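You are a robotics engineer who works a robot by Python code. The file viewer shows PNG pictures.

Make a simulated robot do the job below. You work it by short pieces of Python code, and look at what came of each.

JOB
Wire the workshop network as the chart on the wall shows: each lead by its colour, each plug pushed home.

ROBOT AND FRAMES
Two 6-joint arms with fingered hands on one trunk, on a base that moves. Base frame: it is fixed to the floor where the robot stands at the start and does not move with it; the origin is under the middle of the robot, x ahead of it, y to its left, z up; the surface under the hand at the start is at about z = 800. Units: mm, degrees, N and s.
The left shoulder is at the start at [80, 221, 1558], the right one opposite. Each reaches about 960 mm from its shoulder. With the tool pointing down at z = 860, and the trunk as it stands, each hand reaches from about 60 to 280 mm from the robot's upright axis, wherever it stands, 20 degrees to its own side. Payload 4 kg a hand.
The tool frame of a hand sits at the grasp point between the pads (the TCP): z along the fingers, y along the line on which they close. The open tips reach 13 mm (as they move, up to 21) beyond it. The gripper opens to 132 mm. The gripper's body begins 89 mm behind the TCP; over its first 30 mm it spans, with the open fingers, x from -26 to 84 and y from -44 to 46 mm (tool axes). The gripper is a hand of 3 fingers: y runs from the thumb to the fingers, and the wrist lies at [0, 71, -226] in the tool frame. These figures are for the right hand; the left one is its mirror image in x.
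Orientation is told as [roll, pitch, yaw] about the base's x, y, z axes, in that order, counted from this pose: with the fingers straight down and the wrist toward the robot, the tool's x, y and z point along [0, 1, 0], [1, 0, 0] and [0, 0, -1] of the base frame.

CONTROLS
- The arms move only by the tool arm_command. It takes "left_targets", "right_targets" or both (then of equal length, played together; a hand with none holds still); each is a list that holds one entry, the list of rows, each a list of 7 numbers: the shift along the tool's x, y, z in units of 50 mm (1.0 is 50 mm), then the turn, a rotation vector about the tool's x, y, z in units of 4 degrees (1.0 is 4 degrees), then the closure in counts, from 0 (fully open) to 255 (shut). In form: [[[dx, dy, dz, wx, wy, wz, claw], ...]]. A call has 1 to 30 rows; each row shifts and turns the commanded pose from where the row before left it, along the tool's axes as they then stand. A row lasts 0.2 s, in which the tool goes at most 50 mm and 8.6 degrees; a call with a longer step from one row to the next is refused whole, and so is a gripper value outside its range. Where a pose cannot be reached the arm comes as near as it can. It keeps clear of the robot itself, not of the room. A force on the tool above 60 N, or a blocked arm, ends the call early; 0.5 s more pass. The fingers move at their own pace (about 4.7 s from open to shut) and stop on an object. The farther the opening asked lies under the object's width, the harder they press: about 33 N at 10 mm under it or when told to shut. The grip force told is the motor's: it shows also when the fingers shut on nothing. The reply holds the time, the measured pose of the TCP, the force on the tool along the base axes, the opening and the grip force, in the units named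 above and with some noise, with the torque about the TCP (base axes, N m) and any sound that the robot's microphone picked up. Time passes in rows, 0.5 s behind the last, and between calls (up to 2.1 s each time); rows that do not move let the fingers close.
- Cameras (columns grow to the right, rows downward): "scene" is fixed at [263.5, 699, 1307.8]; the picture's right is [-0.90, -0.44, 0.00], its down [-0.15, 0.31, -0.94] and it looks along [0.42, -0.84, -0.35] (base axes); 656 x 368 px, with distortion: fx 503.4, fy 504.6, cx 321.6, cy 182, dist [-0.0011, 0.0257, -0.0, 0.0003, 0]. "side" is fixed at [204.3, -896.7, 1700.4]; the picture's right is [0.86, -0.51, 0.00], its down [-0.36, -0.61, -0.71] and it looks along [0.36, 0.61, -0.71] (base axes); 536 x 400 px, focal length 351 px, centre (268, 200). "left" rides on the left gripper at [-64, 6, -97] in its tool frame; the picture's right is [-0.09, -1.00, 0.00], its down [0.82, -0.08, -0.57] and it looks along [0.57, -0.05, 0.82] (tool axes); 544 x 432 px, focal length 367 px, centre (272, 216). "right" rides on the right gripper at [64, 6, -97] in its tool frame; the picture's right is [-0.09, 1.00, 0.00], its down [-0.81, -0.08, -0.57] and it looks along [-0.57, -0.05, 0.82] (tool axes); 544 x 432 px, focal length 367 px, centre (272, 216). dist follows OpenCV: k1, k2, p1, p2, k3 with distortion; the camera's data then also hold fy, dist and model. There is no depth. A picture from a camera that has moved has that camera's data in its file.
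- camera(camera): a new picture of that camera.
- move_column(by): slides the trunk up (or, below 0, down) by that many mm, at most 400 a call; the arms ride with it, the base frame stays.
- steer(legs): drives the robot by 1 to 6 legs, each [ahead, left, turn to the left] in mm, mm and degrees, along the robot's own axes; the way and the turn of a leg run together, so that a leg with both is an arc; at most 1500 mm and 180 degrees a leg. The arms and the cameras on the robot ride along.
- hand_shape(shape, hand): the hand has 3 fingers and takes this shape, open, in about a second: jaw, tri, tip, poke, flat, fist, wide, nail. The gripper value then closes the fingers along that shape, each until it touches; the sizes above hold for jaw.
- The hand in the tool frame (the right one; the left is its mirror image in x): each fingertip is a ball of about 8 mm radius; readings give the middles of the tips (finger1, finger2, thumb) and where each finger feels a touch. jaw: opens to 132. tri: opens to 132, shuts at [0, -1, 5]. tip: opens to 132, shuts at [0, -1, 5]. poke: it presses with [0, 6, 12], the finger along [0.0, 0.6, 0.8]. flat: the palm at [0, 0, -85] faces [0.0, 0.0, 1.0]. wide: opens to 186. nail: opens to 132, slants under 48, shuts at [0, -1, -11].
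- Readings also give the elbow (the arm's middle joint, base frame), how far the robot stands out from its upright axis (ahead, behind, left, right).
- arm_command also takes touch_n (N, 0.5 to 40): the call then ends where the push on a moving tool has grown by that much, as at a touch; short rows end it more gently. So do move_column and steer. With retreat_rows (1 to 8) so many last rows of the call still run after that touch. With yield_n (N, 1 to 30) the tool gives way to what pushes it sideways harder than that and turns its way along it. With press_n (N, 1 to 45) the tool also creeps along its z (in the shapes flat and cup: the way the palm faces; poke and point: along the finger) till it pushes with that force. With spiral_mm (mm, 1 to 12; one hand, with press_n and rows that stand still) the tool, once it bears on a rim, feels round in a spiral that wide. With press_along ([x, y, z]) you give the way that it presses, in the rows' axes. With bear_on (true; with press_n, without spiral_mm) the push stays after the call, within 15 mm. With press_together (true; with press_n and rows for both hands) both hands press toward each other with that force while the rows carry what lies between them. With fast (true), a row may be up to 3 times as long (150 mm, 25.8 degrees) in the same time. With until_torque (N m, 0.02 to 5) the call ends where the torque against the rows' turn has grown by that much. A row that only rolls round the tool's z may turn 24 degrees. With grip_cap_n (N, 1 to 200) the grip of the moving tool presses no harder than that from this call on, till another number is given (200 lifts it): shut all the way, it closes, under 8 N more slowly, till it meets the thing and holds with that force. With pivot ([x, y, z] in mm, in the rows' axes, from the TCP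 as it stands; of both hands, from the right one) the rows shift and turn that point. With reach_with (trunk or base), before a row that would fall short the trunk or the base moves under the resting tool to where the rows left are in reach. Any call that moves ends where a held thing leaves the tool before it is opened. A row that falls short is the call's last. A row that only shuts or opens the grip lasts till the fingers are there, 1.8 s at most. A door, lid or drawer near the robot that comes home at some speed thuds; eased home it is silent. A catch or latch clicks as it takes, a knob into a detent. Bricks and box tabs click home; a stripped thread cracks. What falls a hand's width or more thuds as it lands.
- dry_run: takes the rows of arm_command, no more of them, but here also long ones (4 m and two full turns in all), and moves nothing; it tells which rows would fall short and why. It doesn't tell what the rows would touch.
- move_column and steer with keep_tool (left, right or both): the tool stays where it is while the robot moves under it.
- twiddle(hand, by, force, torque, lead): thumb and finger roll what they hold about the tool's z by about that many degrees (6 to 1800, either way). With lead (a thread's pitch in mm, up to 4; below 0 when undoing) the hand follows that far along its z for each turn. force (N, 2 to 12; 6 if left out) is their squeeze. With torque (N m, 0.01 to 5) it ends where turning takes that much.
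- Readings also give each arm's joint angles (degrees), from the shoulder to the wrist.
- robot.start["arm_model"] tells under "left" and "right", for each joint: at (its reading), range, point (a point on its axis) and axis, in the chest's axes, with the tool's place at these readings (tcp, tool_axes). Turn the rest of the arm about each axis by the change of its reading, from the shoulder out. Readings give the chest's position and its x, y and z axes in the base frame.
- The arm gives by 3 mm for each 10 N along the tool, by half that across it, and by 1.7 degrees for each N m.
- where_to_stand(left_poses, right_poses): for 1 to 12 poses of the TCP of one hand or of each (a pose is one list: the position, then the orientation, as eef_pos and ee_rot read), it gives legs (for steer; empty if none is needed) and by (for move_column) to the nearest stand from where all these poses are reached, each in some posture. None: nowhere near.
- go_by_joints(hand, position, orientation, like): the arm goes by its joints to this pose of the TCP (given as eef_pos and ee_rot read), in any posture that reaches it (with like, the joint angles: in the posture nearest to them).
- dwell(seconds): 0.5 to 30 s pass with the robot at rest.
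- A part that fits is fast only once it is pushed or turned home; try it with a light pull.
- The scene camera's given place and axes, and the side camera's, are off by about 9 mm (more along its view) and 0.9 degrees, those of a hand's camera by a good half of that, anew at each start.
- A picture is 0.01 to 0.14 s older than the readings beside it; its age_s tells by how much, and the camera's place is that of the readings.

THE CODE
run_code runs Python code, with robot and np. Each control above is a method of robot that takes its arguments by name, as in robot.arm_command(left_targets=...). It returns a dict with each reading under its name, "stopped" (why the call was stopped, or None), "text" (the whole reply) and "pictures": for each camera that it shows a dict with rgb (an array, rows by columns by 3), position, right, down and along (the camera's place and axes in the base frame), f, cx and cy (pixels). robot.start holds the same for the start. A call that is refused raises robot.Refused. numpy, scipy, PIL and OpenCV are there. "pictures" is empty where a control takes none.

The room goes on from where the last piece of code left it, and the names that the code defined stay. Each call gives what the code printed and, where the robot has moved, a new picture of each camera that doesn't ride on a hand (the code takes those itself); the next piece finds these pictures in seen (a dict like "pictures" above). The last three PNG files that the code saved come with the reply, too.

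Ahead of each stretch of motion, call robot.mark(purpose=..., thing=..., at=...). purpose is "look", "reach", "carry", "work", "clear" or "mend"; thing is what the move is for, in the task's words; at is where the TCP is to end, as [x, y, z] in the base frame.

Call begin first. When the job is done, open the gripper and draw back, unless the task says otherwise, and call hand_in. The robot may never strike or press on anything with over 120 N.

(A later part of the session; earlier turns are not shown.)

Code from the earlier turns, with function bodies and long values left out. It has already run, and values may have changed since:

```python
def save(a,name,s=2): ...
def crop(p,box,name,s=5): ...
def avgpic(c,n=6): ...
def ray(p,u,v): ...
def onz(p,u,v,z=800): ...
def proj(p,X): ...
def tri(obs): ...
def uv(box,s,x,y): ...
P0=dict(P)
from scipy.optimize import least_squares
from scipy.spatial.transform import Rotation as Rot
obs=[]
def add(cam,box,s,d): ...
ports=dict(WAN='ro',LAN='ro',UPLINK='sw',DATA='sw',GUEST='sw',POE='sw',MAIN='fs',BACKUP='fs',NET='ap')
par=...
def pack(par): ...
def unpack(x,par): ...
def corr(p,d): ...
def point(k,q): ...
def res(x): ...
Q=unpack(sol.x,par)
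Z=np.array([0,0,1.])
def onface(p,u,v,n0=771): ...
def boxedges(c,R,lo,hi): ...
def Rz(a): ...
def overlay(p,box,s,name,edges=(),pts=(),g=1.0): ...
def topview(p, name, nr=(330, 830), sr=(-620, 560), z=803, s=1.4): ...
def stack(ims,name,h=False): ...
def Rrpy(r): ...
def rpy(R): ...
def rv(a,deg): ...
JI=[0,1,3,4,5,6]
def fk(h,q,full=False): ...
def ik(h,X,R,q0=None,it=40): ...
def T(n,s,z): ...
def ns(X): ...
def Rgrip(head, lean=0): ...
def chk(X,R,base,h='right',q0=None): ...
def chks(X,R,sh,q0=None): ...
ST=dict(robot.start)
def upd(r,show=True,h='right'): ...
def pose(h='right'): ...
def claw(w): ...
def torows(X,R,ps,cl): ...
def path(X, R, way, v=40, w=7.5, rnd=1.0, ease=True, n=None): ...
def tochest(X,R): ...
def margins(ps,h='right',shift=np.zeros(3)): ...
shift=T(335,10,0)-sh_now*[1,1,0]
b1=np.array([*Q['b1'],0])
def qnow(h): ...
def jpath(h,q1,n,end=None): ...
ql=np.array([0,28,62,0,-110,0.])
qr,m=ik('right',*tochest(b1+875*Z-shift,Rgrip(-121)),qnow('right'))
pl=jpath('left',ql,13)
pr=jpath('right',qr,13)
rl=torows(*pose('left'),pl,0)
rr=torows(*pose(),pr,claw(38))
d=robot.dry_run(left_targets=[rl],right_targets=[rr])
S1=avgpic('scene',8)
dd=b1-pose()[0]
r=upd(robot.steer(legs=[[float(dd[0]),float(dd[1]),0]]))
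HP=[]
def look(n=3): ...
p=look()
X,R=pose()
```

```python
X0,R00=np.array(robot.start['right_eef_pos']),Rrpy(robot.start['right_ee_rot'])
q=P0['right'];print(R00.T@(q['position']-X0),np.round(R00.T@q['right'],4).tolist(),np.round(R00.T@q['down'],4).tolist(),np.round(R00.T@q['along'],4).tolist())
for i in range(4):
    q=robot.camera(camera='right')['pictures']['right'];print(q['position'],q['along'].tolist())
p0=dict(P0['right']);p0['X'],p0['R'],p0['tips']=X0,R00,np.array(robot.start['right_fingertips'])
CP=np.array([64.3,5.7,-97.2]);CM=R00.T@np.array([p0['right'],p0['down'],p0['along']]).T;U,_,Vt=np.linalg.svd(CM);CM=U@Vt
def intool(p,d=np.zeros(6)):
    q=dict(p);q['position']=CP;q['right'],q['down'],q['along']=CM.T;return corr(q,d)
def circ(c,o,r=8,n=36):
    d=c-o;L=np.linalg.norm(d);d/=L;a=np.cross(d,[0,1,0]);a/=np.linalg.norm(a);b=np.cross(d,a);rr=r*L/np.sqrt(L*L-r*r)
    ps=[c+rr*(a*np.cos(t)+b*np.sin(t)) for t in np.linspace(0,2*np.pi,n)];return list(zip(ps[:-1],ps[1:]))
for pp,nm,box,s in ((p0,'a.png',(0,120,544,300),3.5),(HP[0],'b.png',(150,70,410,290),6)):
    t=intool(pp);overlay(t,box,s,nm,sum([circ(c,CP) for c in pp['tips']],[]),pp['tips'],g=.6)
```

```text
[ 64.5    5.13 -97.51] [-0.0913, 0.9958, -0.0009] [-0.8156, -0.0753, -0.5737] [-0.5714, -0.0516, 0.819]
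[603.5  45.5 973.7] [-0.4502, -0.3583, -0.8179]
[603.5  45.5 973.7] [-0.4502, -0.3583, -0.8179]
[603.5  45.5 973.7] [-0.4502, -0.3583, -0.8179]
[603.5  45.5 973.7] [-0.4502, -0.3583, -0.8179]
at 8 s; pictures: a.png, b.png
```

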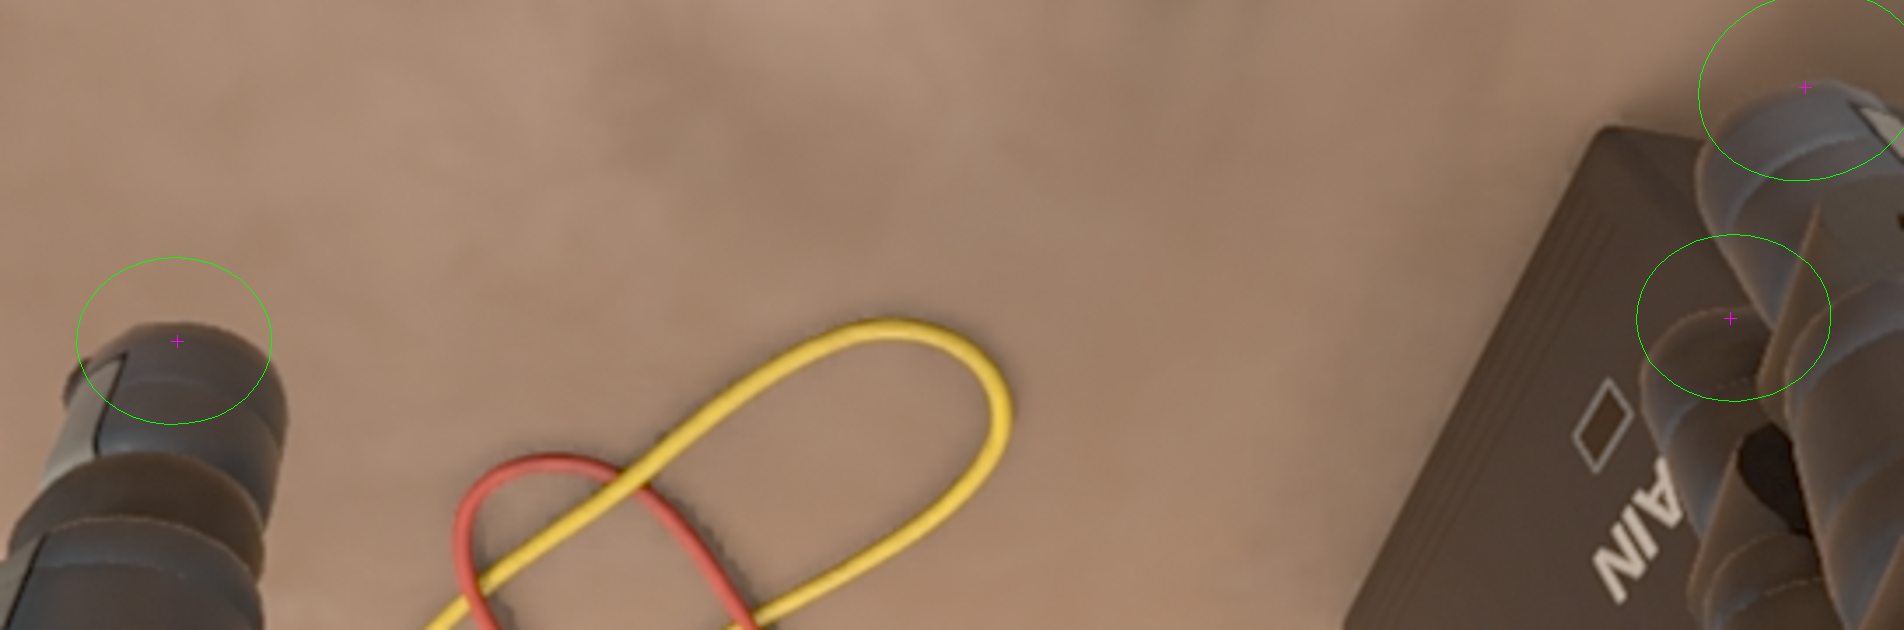

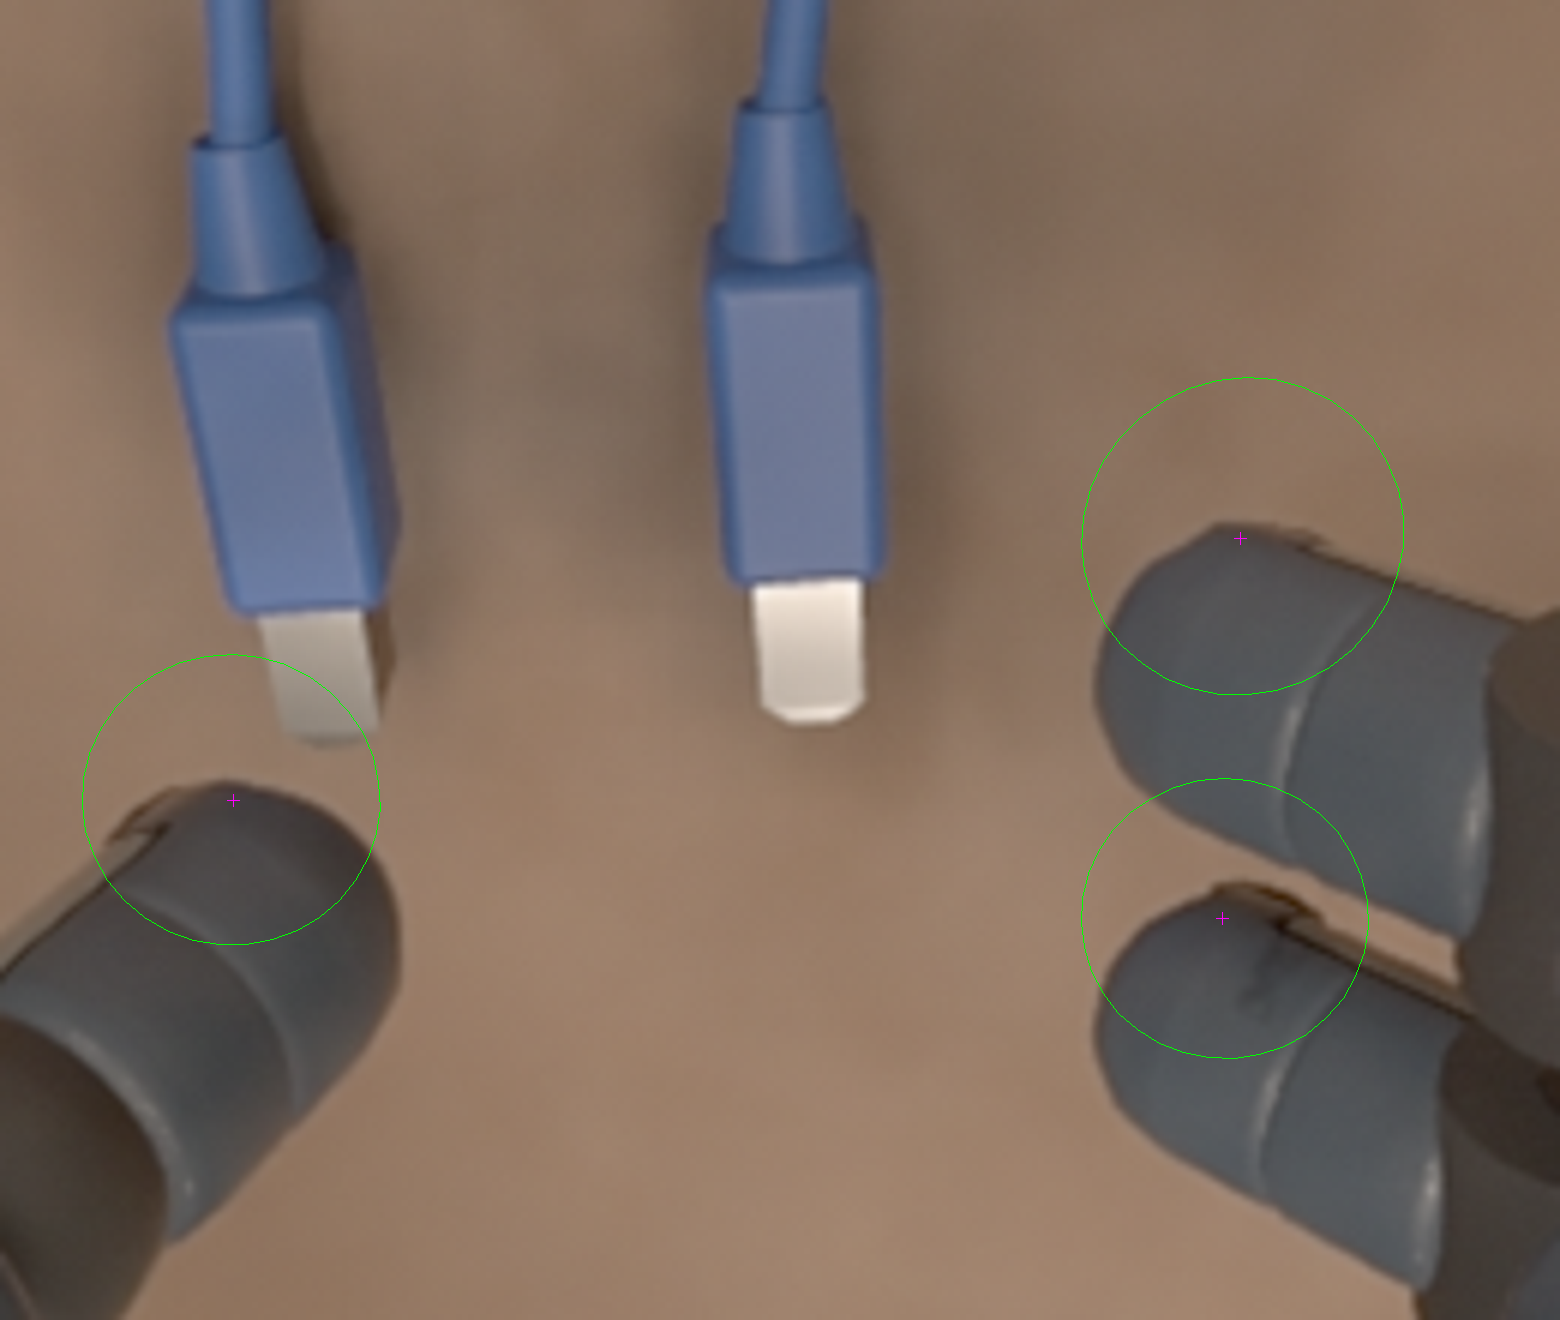

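```python
sil=[]
for i,pts in enumerate([[(1094,690),(1105,630),(1140,575),(1102,740),(1130,785)],[(1094,1030),(1105,975),(1140,925),(1100,1075),(1120,1115)],[(402,950),(390,885),(355,828),(300,795),(230,780),(395,1000)]]):
    for x,y in pts: sil.append((HP[0]['tips'][i],i,uv((150,70),6,x,y)))
for i,pts in enumerate([[(1696,180),(1710,140),(1750,100)],[(1641,385),(1655,345),(1700,315)],[(288,410),(275,365),(240,335),(180,322)]]):
    for x,y in pts: sil.append((p0['tips'][i],i,uv((0,120),3.5,x,y)))
PIC=dict(P0);PIC['right#0']=HP[0]
add('right#0',(150,70),6,{'b1':(797,437),'b2':(280,470)})
add('scene',(365,145),12,{'NET':(465,396)})
par['rad']=[8.,8.5];par['hb']=[15.]
Q['rad']=np.array([8,8.5]);Q['hb']=np.array([15.])
def point(k,q):
    th=np.radians(q['th'][0]);n=np.array([np.cos(th),np.sin(th),0]);s=np.array([-np.sin(th),np.cos(th),0]);Z=np.array([0,0,1.]);z0=q['z0'][0]
    if '.' in k:
        d,c=k.split('.');b=q[d]
        return n*(q['sw'][0]+(b[4] if c[0]=='B' else 0))+s*(b[1] if c[1]=='L' else b[2])+Z*(z0+(b[3] if c[2]=='t' else 0))
    if k in ports: return n*q['sw'][0]+s*q[k][0]+Z*(z0+q['DATA'][1])
    return np.array([*q[k],z0+(5 if k[0]=='x' else q['hb'][0])])
def res(x):
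    q=unpack(x,par);C={c:corr(PIC[c],q[c.split('#')[0]]) for c in PIC};r=[]
    for c,k,u in obs: r+=list((proj(C[c],point(k,q))-u)/(0.4 if c in('scene','side') else 0.7)/(3 if k[0]=='x' else 1))
    for c in P0:
        f=1 if c in('scene','side') else .6
        r+=list(q[c]/(f*np.array([6,6,8,.55,.55,.55])))
    r.append((q['z0'][0]-800)/1);r.append(q['hb'][0]-15.3)
    t=intool(p0,q['right'])
    for c,i,u in sil:
        o,d=ray(t,*u);r.append((np.linalg.norm(np.cross(c-o,d))-q['rad'][int(i==2)])/.4)
    r+=[(q['rad'][0]-8)/.4,(q['rad'][1]-8.6)/.5]
    return np.array(r)
sol=least_squares(res,pack({k:Q[k] for k in par}),loss='soft_l1');Q=unpack(sol.x,par)
for k,v in Q.items(): print(k,v)
print(res(sol.x)[-28:])
CAL={c:Q[c].copy() for c in P0};C={c:corr(P0[c],CAL[c]) for c in P0}
t=intool(HP[0],CAL['right']);overlay(t,(150,70,410,290),5,'b.png',sum([circ(c,t['position'],Q['rad'][int(i==2)]) for i,c in enumerate(HP[0]['tips'])],[]),HP[0]['tips'],g=.6)
pc=corr(HP[0],CAL['right'])
for n_,(x,y,z) in dict(a=(703,280,814.5),b=(880,275,814.5),c=(887,582,814.5),d=(722,588,814.5),n1=(753,590,813.5),n2=(862,585,813.5),tip=(813,724,812.5),boot1=(738,105,808),boot2=(830,103,808),boot3=(725,245,808),boot4=(850,243,808),bot=(712,228,800)).items():
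    X_=onz(pc,*uv((150,70),6,x,y),z);print(n_,Rz(-136.3).T@(X_-np.array([*Q['b1'],800])))
```

```text
th [-15.59]
z0 [801.05]
ro [765.27 540.18 371.75 101.42 128.18]
sw [770.55 285.52   8.38 101.56 136.27]
fs [ 769.61  -69.41 -217.12  166.46  186.39]
ap [ 736.97 -300.65 -428.07  101.64   97.77]
WAN [496.   46.9]
LAN [415.77  29.34]
UPLINK [245.6   63.23]
DATA [178.31  47.19]
GUEST [112.71  39.46]
POE [46.55 53.86]
MAIN [-109.47   31.43]
BACKUP [-180.19   60.59]
NET [-363.38   28.9 ]
b1 [556.92   3.8 ]
b2 [530.21  32.93]
y1 [ 333.37 -549.13]
y2 [ 307.42 -519.15]
r1 [ 574.17 -681.3 ]
r2 [ 534.95 -688.66]
x1 [ 529.68 -397.28]
x2 [ 510.24 -346.44]
x3 [ 462.67 -379.3 ]
x4 [ 475.68 -441.68]
scene [-9.72 -9.92  1.96 -0.27  0.17 -0.32]
side [ 4.33  3.47  2.55 -0.11 -0.16  0.26]
left [ 2.46 -3.71 -2.24  0.12  0.11  0.  ]
right [-0.63 -7.18 -0.93 -0.04 -0.08 -0.17]
rad [8.07 8.33]
hb [13.4]
[-0.06 -0.3  -0.38  0.3   0.26 -0.37  0.38  1.26 -0.69 -0.97  0.12 -0.93 -1.03 -1.28 -0.22  1.41  1.04  0.23 -0.19 -0.37  0.22  0.19 -0.21  0.17  0.42  1.11
  0.17 -0.54]
a [-12.79  -5.82  14.5 ]
b [-12.04   7.    14.5 ]
c [12.85  6.29 14.5 ]
d [12.24 -6.74 14.5 ]
n1 [13.16 -4.35 13.5 ]
n2 [13.47  4.32 13.5 ]
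tip [26.59 -0.45 12.5 ]
boot1 [-23.14  -2.37   8.  ]
boot2 [-22.7    4.26   8.  ]
boot3 [-12.98  -4.24   8.  ]
boot4 [-12.32   5.1    8.  ]
bot [-11.66  -5.44   0.  ]
at 8 s; pictures: b.png
```

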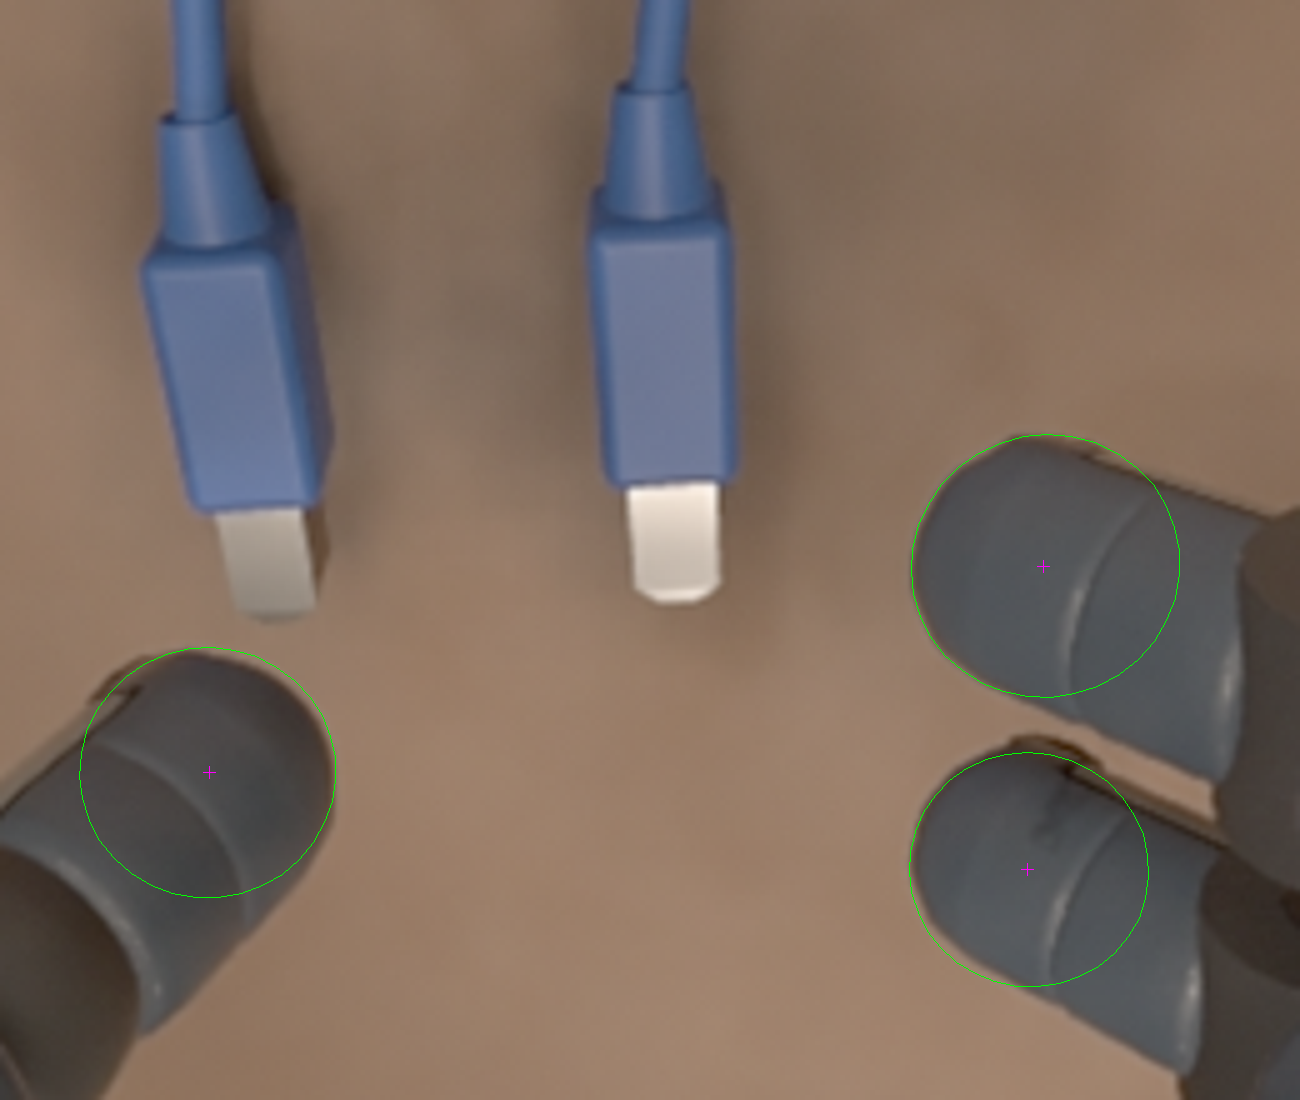

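```python
TH=np.radians(Q['th'][0]);THD=np.degrees(TH);N=np.array([np.cos(TH),np.sin(TH),0]);Sv=np.array([-np.sin(TH),np.cos(TH),0])
PORT={k:point(k,Q) for k in ports}
t=intool(HP[0],CAL['right'])
for nm,u,v,x in (('thumb mid',15,342,12.5),('f1 distal',431,185,22),('f1 mid',540,262,23)):
    o,d=ray(t,u,v);print(nm,o+d*(x-o[0])/d[0])
def fl(a):
    a=np.radians(a);return N*np.cos(a)+Sv*np.sin(a), -N*np.sin(a)+Sv*np.cos(a)
def Rhold(a,psi=12,lean=3):
    f,l=fl(a);return rv(-l,lean)@Rgrip(a+psi)
def campose():
    q=robot.camera(camera='right')['pictures']['right'];M=np.array([q['right'],q['down'],q['along']]).T;U,_,Vt=np.linalg.svd(M@CM.T);R=U@Vt
    return q['position']-R@CP,R
CL=[claw(38)]
def go(way,w=None,v=40,wd=7.5,rnd=1.0,hold=0,show=True,dry=False,start=None,**kw):
    X,R=start or campose();ps=path(X,R,way,v,wd,rnd);ps+=[ps[-1]]*hold
    m,q=margins(ps)
    if dry or min(m)<0:
        print('rows',len(ps),'margins',m,q)
        if dry or min(m)<-1: return None
    if w is not None: CL[0]=claw(w)
    rows=torows(X,R,ps,CL[0]);assert len(rows)<=30,len(rows)
    r=upd(robot.arm_command(right_targets=[rows],**kw),show)
    if show: print('    rows',len(rows),'err(nsz)',ns(pose()[0]-ps[-1][0]),'rot',np.degrees(Rot.from_matrix(pose()[1]@ps[-1][1].T).as_rotvec()))
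    return r
def mark(p,t,X): robot.mark(purpose=p,thing=t,at=[round(float(x),1) for x in X])
print(campose()[0],pose()[0])
a=-136.3-THD-1.8;f,l=fl(a);R=Rhold(a);c=np.array([*Q['b1'],800.5])
th=np.array([0.9,-24.8,4.9])
X=c-3*f-18.5*l+13.5*Z-R@th
mark('reach','blue lead, first plug',X)
go([(X+20*Z,R),(X,R,12)],w=32,v=25)
p=look();crop(p,(0,0,544,432),'a.png',2);print(ST['right_fingertips'],campose()[0],pose()[0])
```

```text
thumb mid [ 12.5  -51.53 -48.03]
f1 distal [ 22.    40.22 -15.75]
f1 mid [ 23.    48.57 -45.52]
[552.9    5.1  876.63] [553.3   6.7 878. ]
t 9.2 stop None | nsz [545.23 159.36 819.7 ] head -110.5 rpy [-2.7, 0.8, -36.1] F(nsz) [ 0.81 -0.29 -0.7 ] w 32.2 g 0.0
    right joints allow a turn about the tool's z of: [120.0, -230.0]
    rows 6 err(nsz) [0.75 2.91 1.03] rot [0.29 0.   0.01]
[[12.6, 24.8, 6.6], [-12.3, 24.2, 5.7], [-0.4, -25.6, 3.3]] [567.78   5.37 818.52] [568.    7.  819.7]
at 9 s; pictures: scene, side, a.png
```

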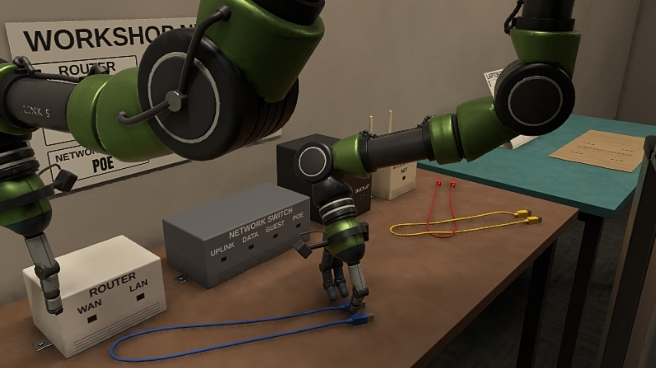

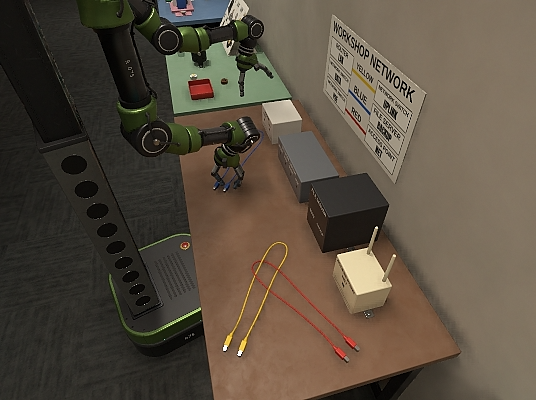

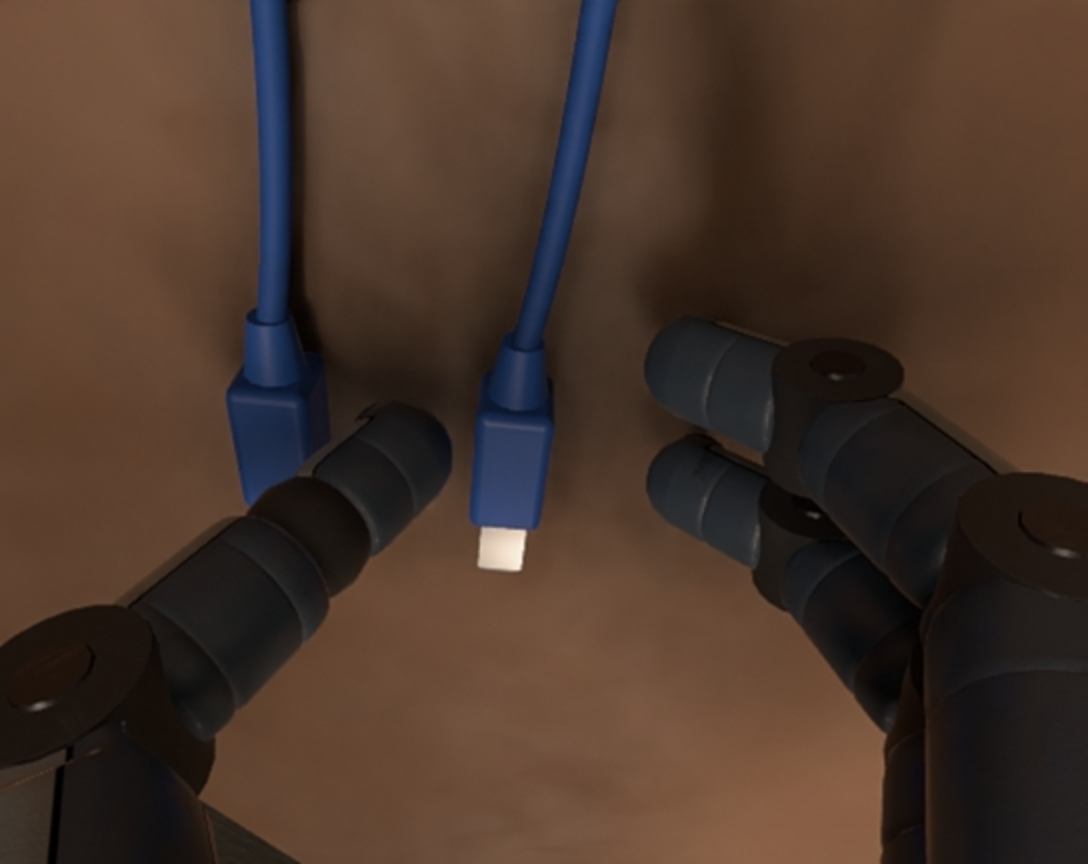

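```python
X,R=campose()
way=[(X+3.7*l+0.5*Z,R),(X+10*l+5.5*Z,R),(X+17*l+8.5*Z,R),(X+22*l+9.5*Z,R)]
mark('work','blue plug, tip it onto its flat side',way[-1][0])
go(way,v=4,rnd=.3)
p=look();crop(p,(0,0,544,432),'a.png',2);print(ST['right_fingertips'],campose()[0],pose()[0])
```

```text
t 10.9 stop None | nsz [563.34 146.56 829.9 ] head -110.5 rpy [-2.6, 0.8, -36.1] F(nsz) [-0.2   0.36 -0.2 ] w 32.2 g 0.0
    right joints allow a turn about the tool's z of: [120.0, -30.0]
    rows 7 err(nsz) [-0.67  0.65  1.88] rot [ 0.11 -0.14 -0.02]
[[12.6, 24.8, 6.6], [-12.3, 24.2, 5.7], [-0.4, -25.6, 3.3]] [580.7  -10.6  829.79] [582.  -10.2 829.9]
at 11 s; pictures: scene, side, a.png
```

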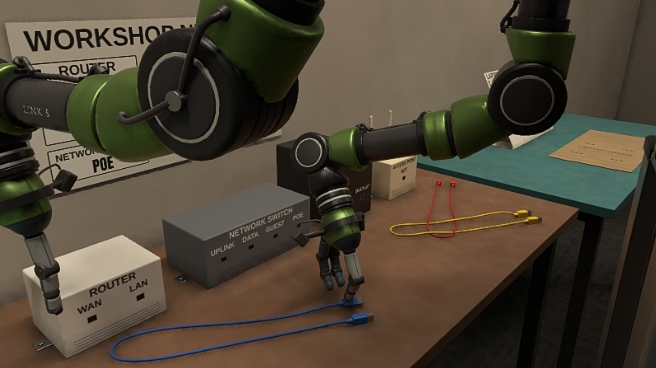

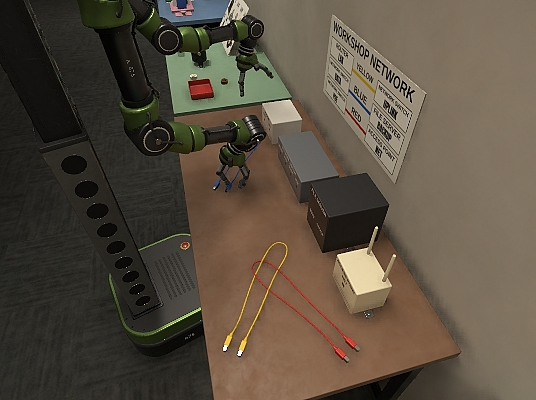

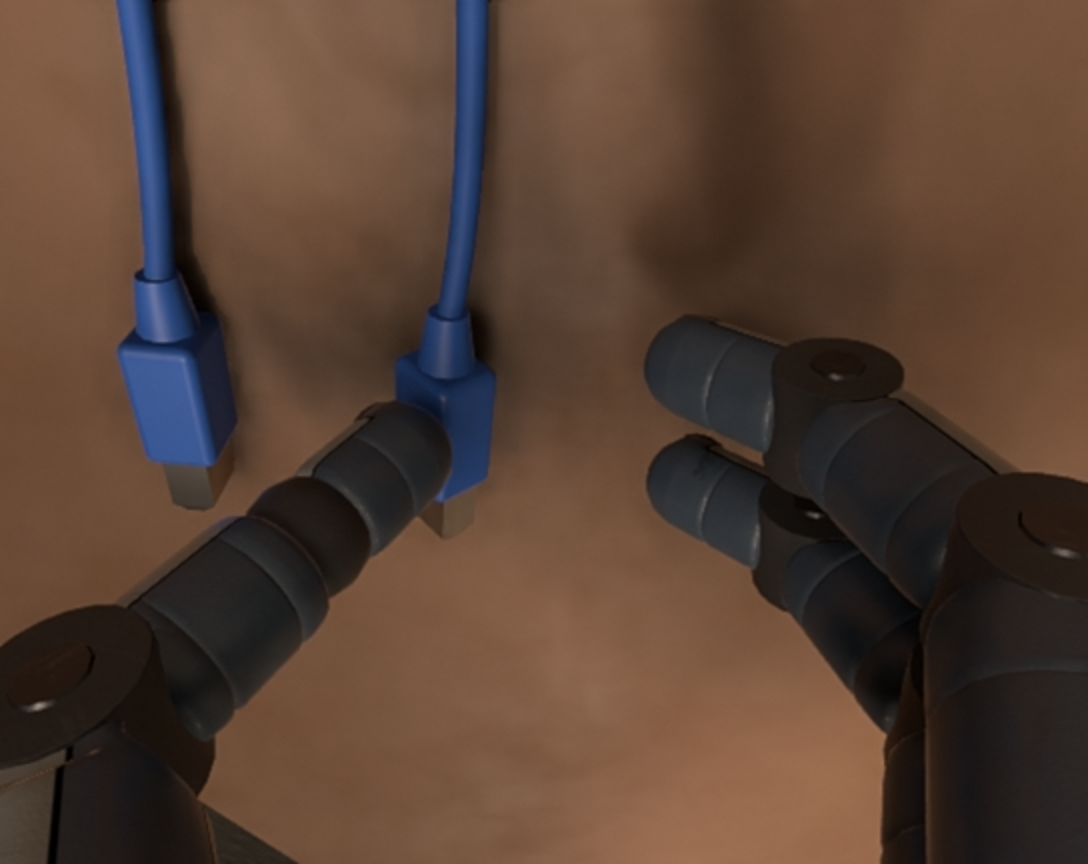

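```python
BW,BT=16.,12.6
def Rplug(a,roll=0,pitch=0):
    # plug frame: x forward, y across the wide side, z across the thin side
    f,l=fl(a);return rv(-l,pitch)@rv(f,roll)@np.array([f,l,Z]).T
def plugedges(c,R): return boxedges(c,R,(-12.5,-BW/2,-BT/2),(12.5,BW/2,BT/2))+boxedges(c,R,(12.5,-6,-4.2),(26.5,6,4.2))+[(c-R[:,0]*22.7,c-R[:,0]*12.5)]
pc=corr(p,CAL['right'])
c0=np.array([*Q['b1'],800.]);c2=np.array([*Q['b2'],808.])
ims=[]
for ph in (35,50):
    cc=c0+BT/2*l+rv(f,-ph)@(-BT/2*l+8*Z)
    ims.append(overlay(pc,(40,120,270,290),4,None,plugedges(cc,Rplug(a+4,90-ph))+plugedges(c2,Rplug(a+1,90)),g=.7))
stack(ims,'a.png',True);overlay(pc,(170,140,270,280),8,'b.png',g=.6)
print(campose()[0]+campose()[1]@np.array([0,-25,4.5]))
```

```text
[560.35   4.02 825.63]
at 11 s; pictures: a.png, b.png
```

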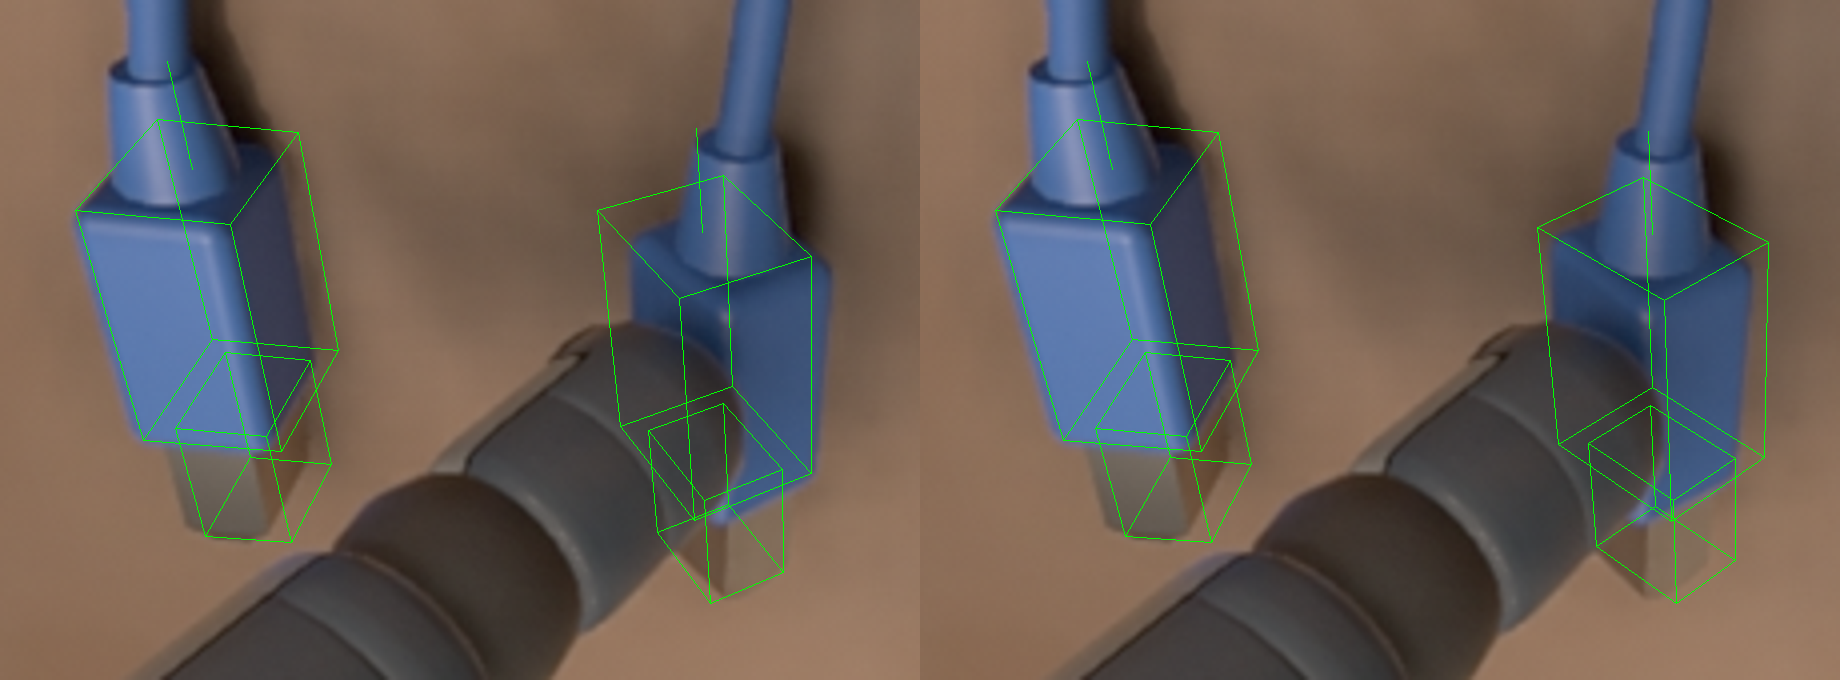

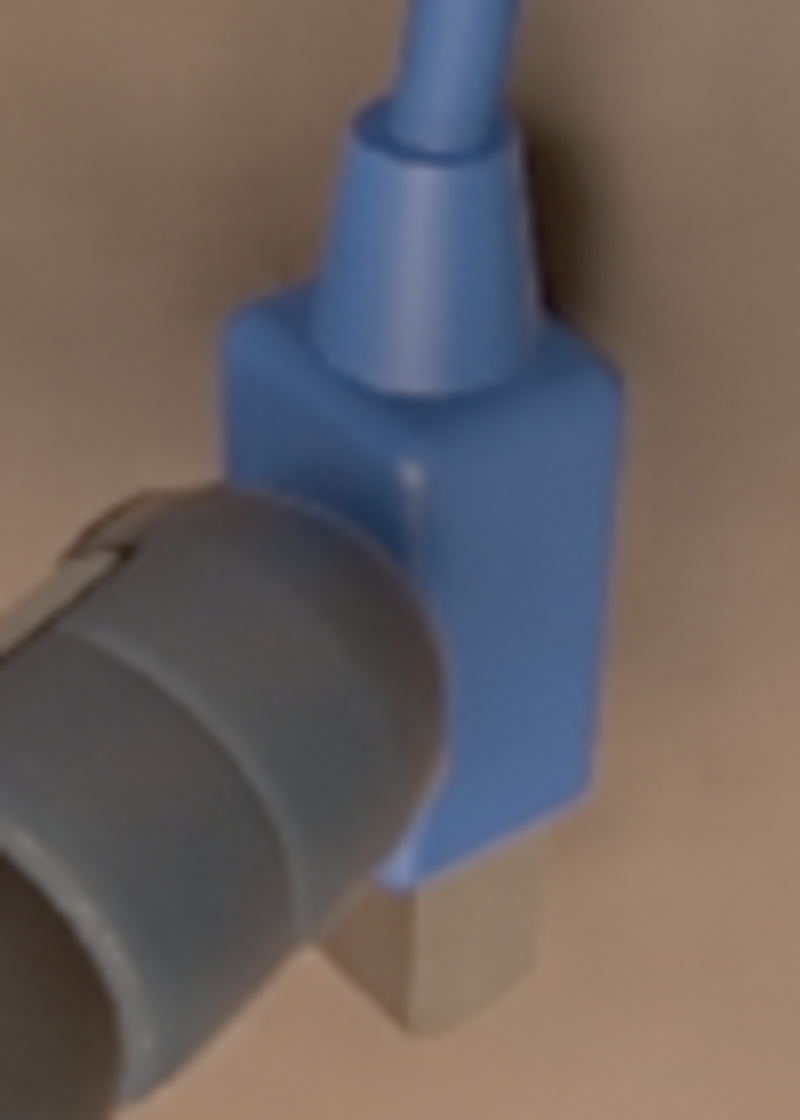

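```python
X,R=campose()
go([(X+4*l-1.5*Z,R),(X+8*l-3.5*Z,R)],v=3,rnd=.3)
p=look();pc=corr(p,CAL['right']);overlay(pc,(30,0,400,320),3,'a.png',g=.7);print(campose()[0]+campose()[1]@np.array([0,-25,4.5]))
```

```text
t 12.2 stop None | nsz [571.67 141.62 826.9 ] head -110.6 rpy [-2.8, 0.6, -36.2] F(nsz) [-0.68 -0.92  4.  ] w 31.3 g 0.1
    right_touch: [-, -, [4.8, -27.2, 13.5]] | right joints allow a turn about the tool's z of: [120.0, -40.0]
    rows 4 err(nsz) [2.73 0.09 0.61] rot [-0.14 -0.11 -0.02]
[565.64  -2.42 822.63]
at 12 s; pictures: scene, side, a.png
```

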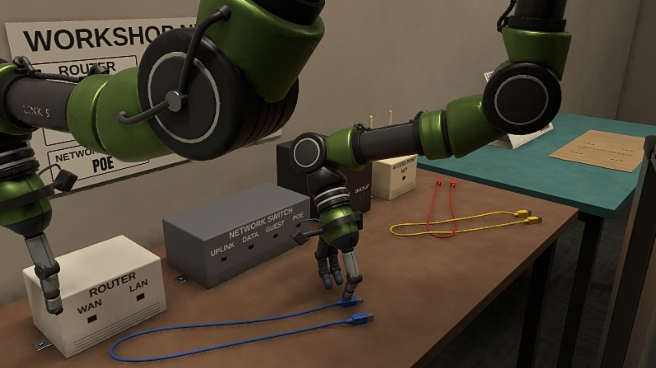

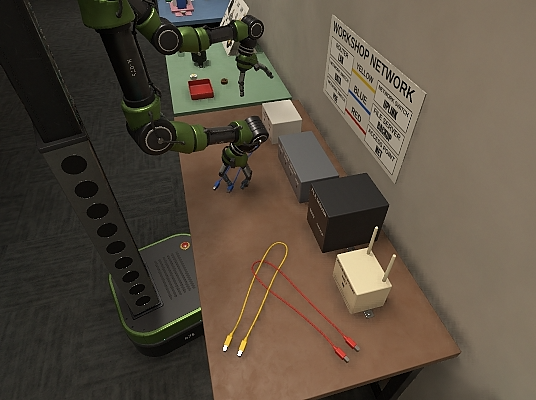

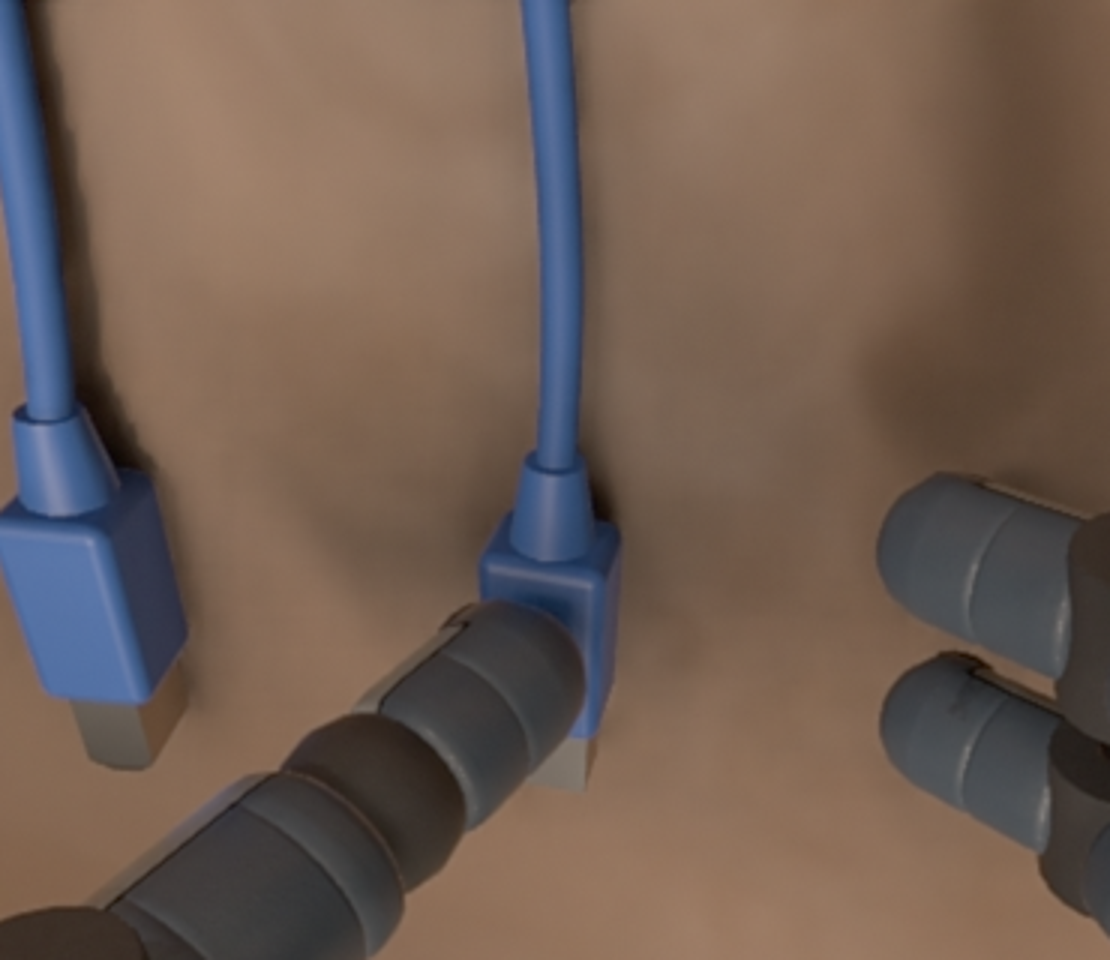

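```python
X,R=campose()
mark('reach','blue lead, first plug',X-19*l-12*Z)
go([(X+3*Z,R,3),(X-19*l+2*Z,R)],v=10,rnd=.4)
p=look();pc=corr(p,CAL['right']);overlay(pc,(30,0,400,320),3,'a.png',g=.7);print(campose()[0]+campose()[1]@np.array([0,-25,4.5]))
```

```text
t 13.3 stop None | nsz [553.88 151.81 828.8 ] head -110.6 rpy [-2.9, 0.3, -36.2] F(nsz) [0.62 0.38 0.2 ] w 30.6 g 0.0
    right joints allow a turn about the tool's z of: [120.0, -30.0]
    rows 4 err(nsz) [ 0.89  0.54 -0.02] rot [-0.26 -0.3  -0.02]
[552.98  12.06 824.35]
at 13 s; pictures: scene, side, a.png
```

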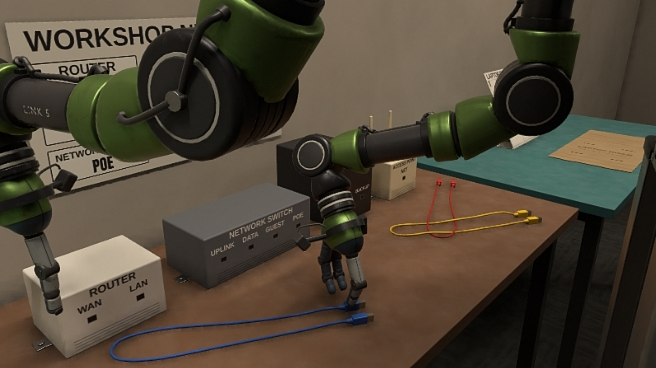

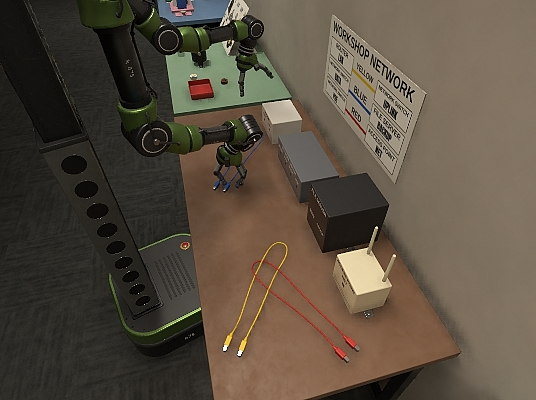

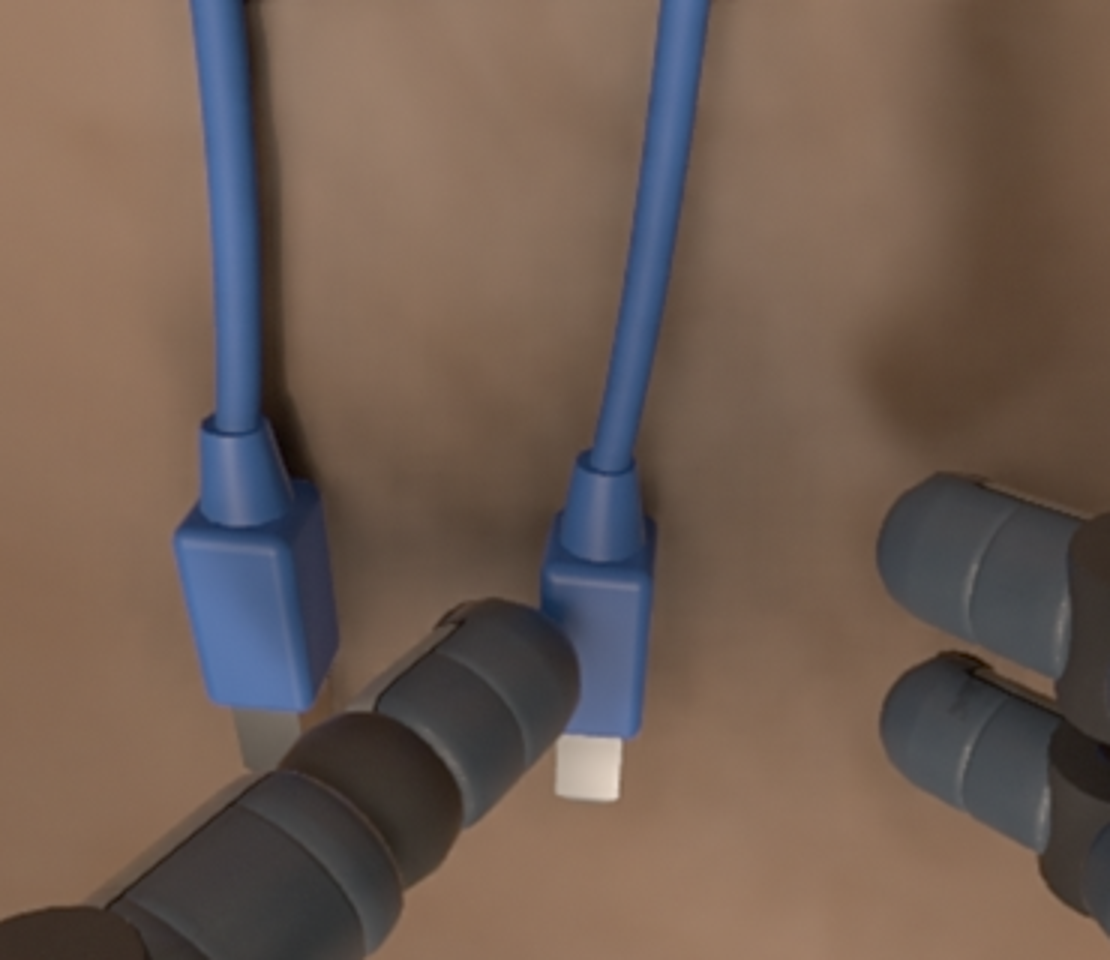

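```python
THB=np.array([0,-24.5,4.5])
A_=onz(pc,*uv((30,0),3,598,574),815.5);B_=onz(pc,*uv((30,0),3,589,737),815.5);c=(A_+B_)/2;c[2]=0;print(c,np.degrees(np.arctan2((B_-A_)@Sv,(B_-A_)@N)),a)
R=Rhold(a)
def tp(y,z,u=-2): return (c+u*f+y*l+z*Z-R@THB,R)
mark('work','blue plug, tip it onto its flat side',tp(29,823)[0])
go([tp(-18.5,823)+(8,),tp(-18.5,814)+(6,),tp(-15.6,814.5),tp(-9,820),tp(-2,823),tp(6,824.5),tp(17,824.5)],v=5,rnd=.3)
X,R=campose();print((X+R@THB-c)@l,(X+R@THB)[2])
p=look();pc=corr(p,CAL['right']);i1=overlay(pc,(0,60,330,320),2.7,None,g=.7)
rows=torows(X,R,[(X,R)]*2+[(X+l*k*2.2,R) for k in range(1,6)],CL[0])
upd(robot.arm_command(right_targets=[rows],press_n=3))
X,R=campose();print((X+R@THB-c)@l,(X+R@THB)[2])
p=look();pc=corr(p,CAL['right']);stack([i1,overlay(pc,(0,60,330,320),2.7,None,g=.7)],'a.png',True)
```

```text
[556.15   3.75   0.  ] -122.48343571639919 -122.51301437608049
t 16.2 stop None | nsz [574.69 137.48 826.8 ] head -110.4 rpy [-2.8, 0.6, -36.0] F(nsz) [-0.81 -0.43  1.3 ] w 30.6 g 0.0
    right_touch: [-, -, [5.4, -27.3, 15.0]] | right joints allow a turn about the tool's z of: [120.0, -30.0]
    rows 12 err(nsz) [ 1.53  0.27 -1.93] rot [ 0.09 -0.1   0.11]
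17.80302157615367 823.9013817281003
t 18.3 stop None | nsz [584.58 131.82 826.6 ] head -110.5 rpy [-2.8, 0.8, -36.1] F(nsz) [1.59 0.24 1.7 ] w 29.4 g 0.0
    right_touch: [-, -, [5.5, -24.5, 15.8]] | right joints allow a turn about the tool's z of: [120.0, -30.0]
29.427012501721528 822.4789075472287
at 18 s; pictures: scene, side, a.png
```

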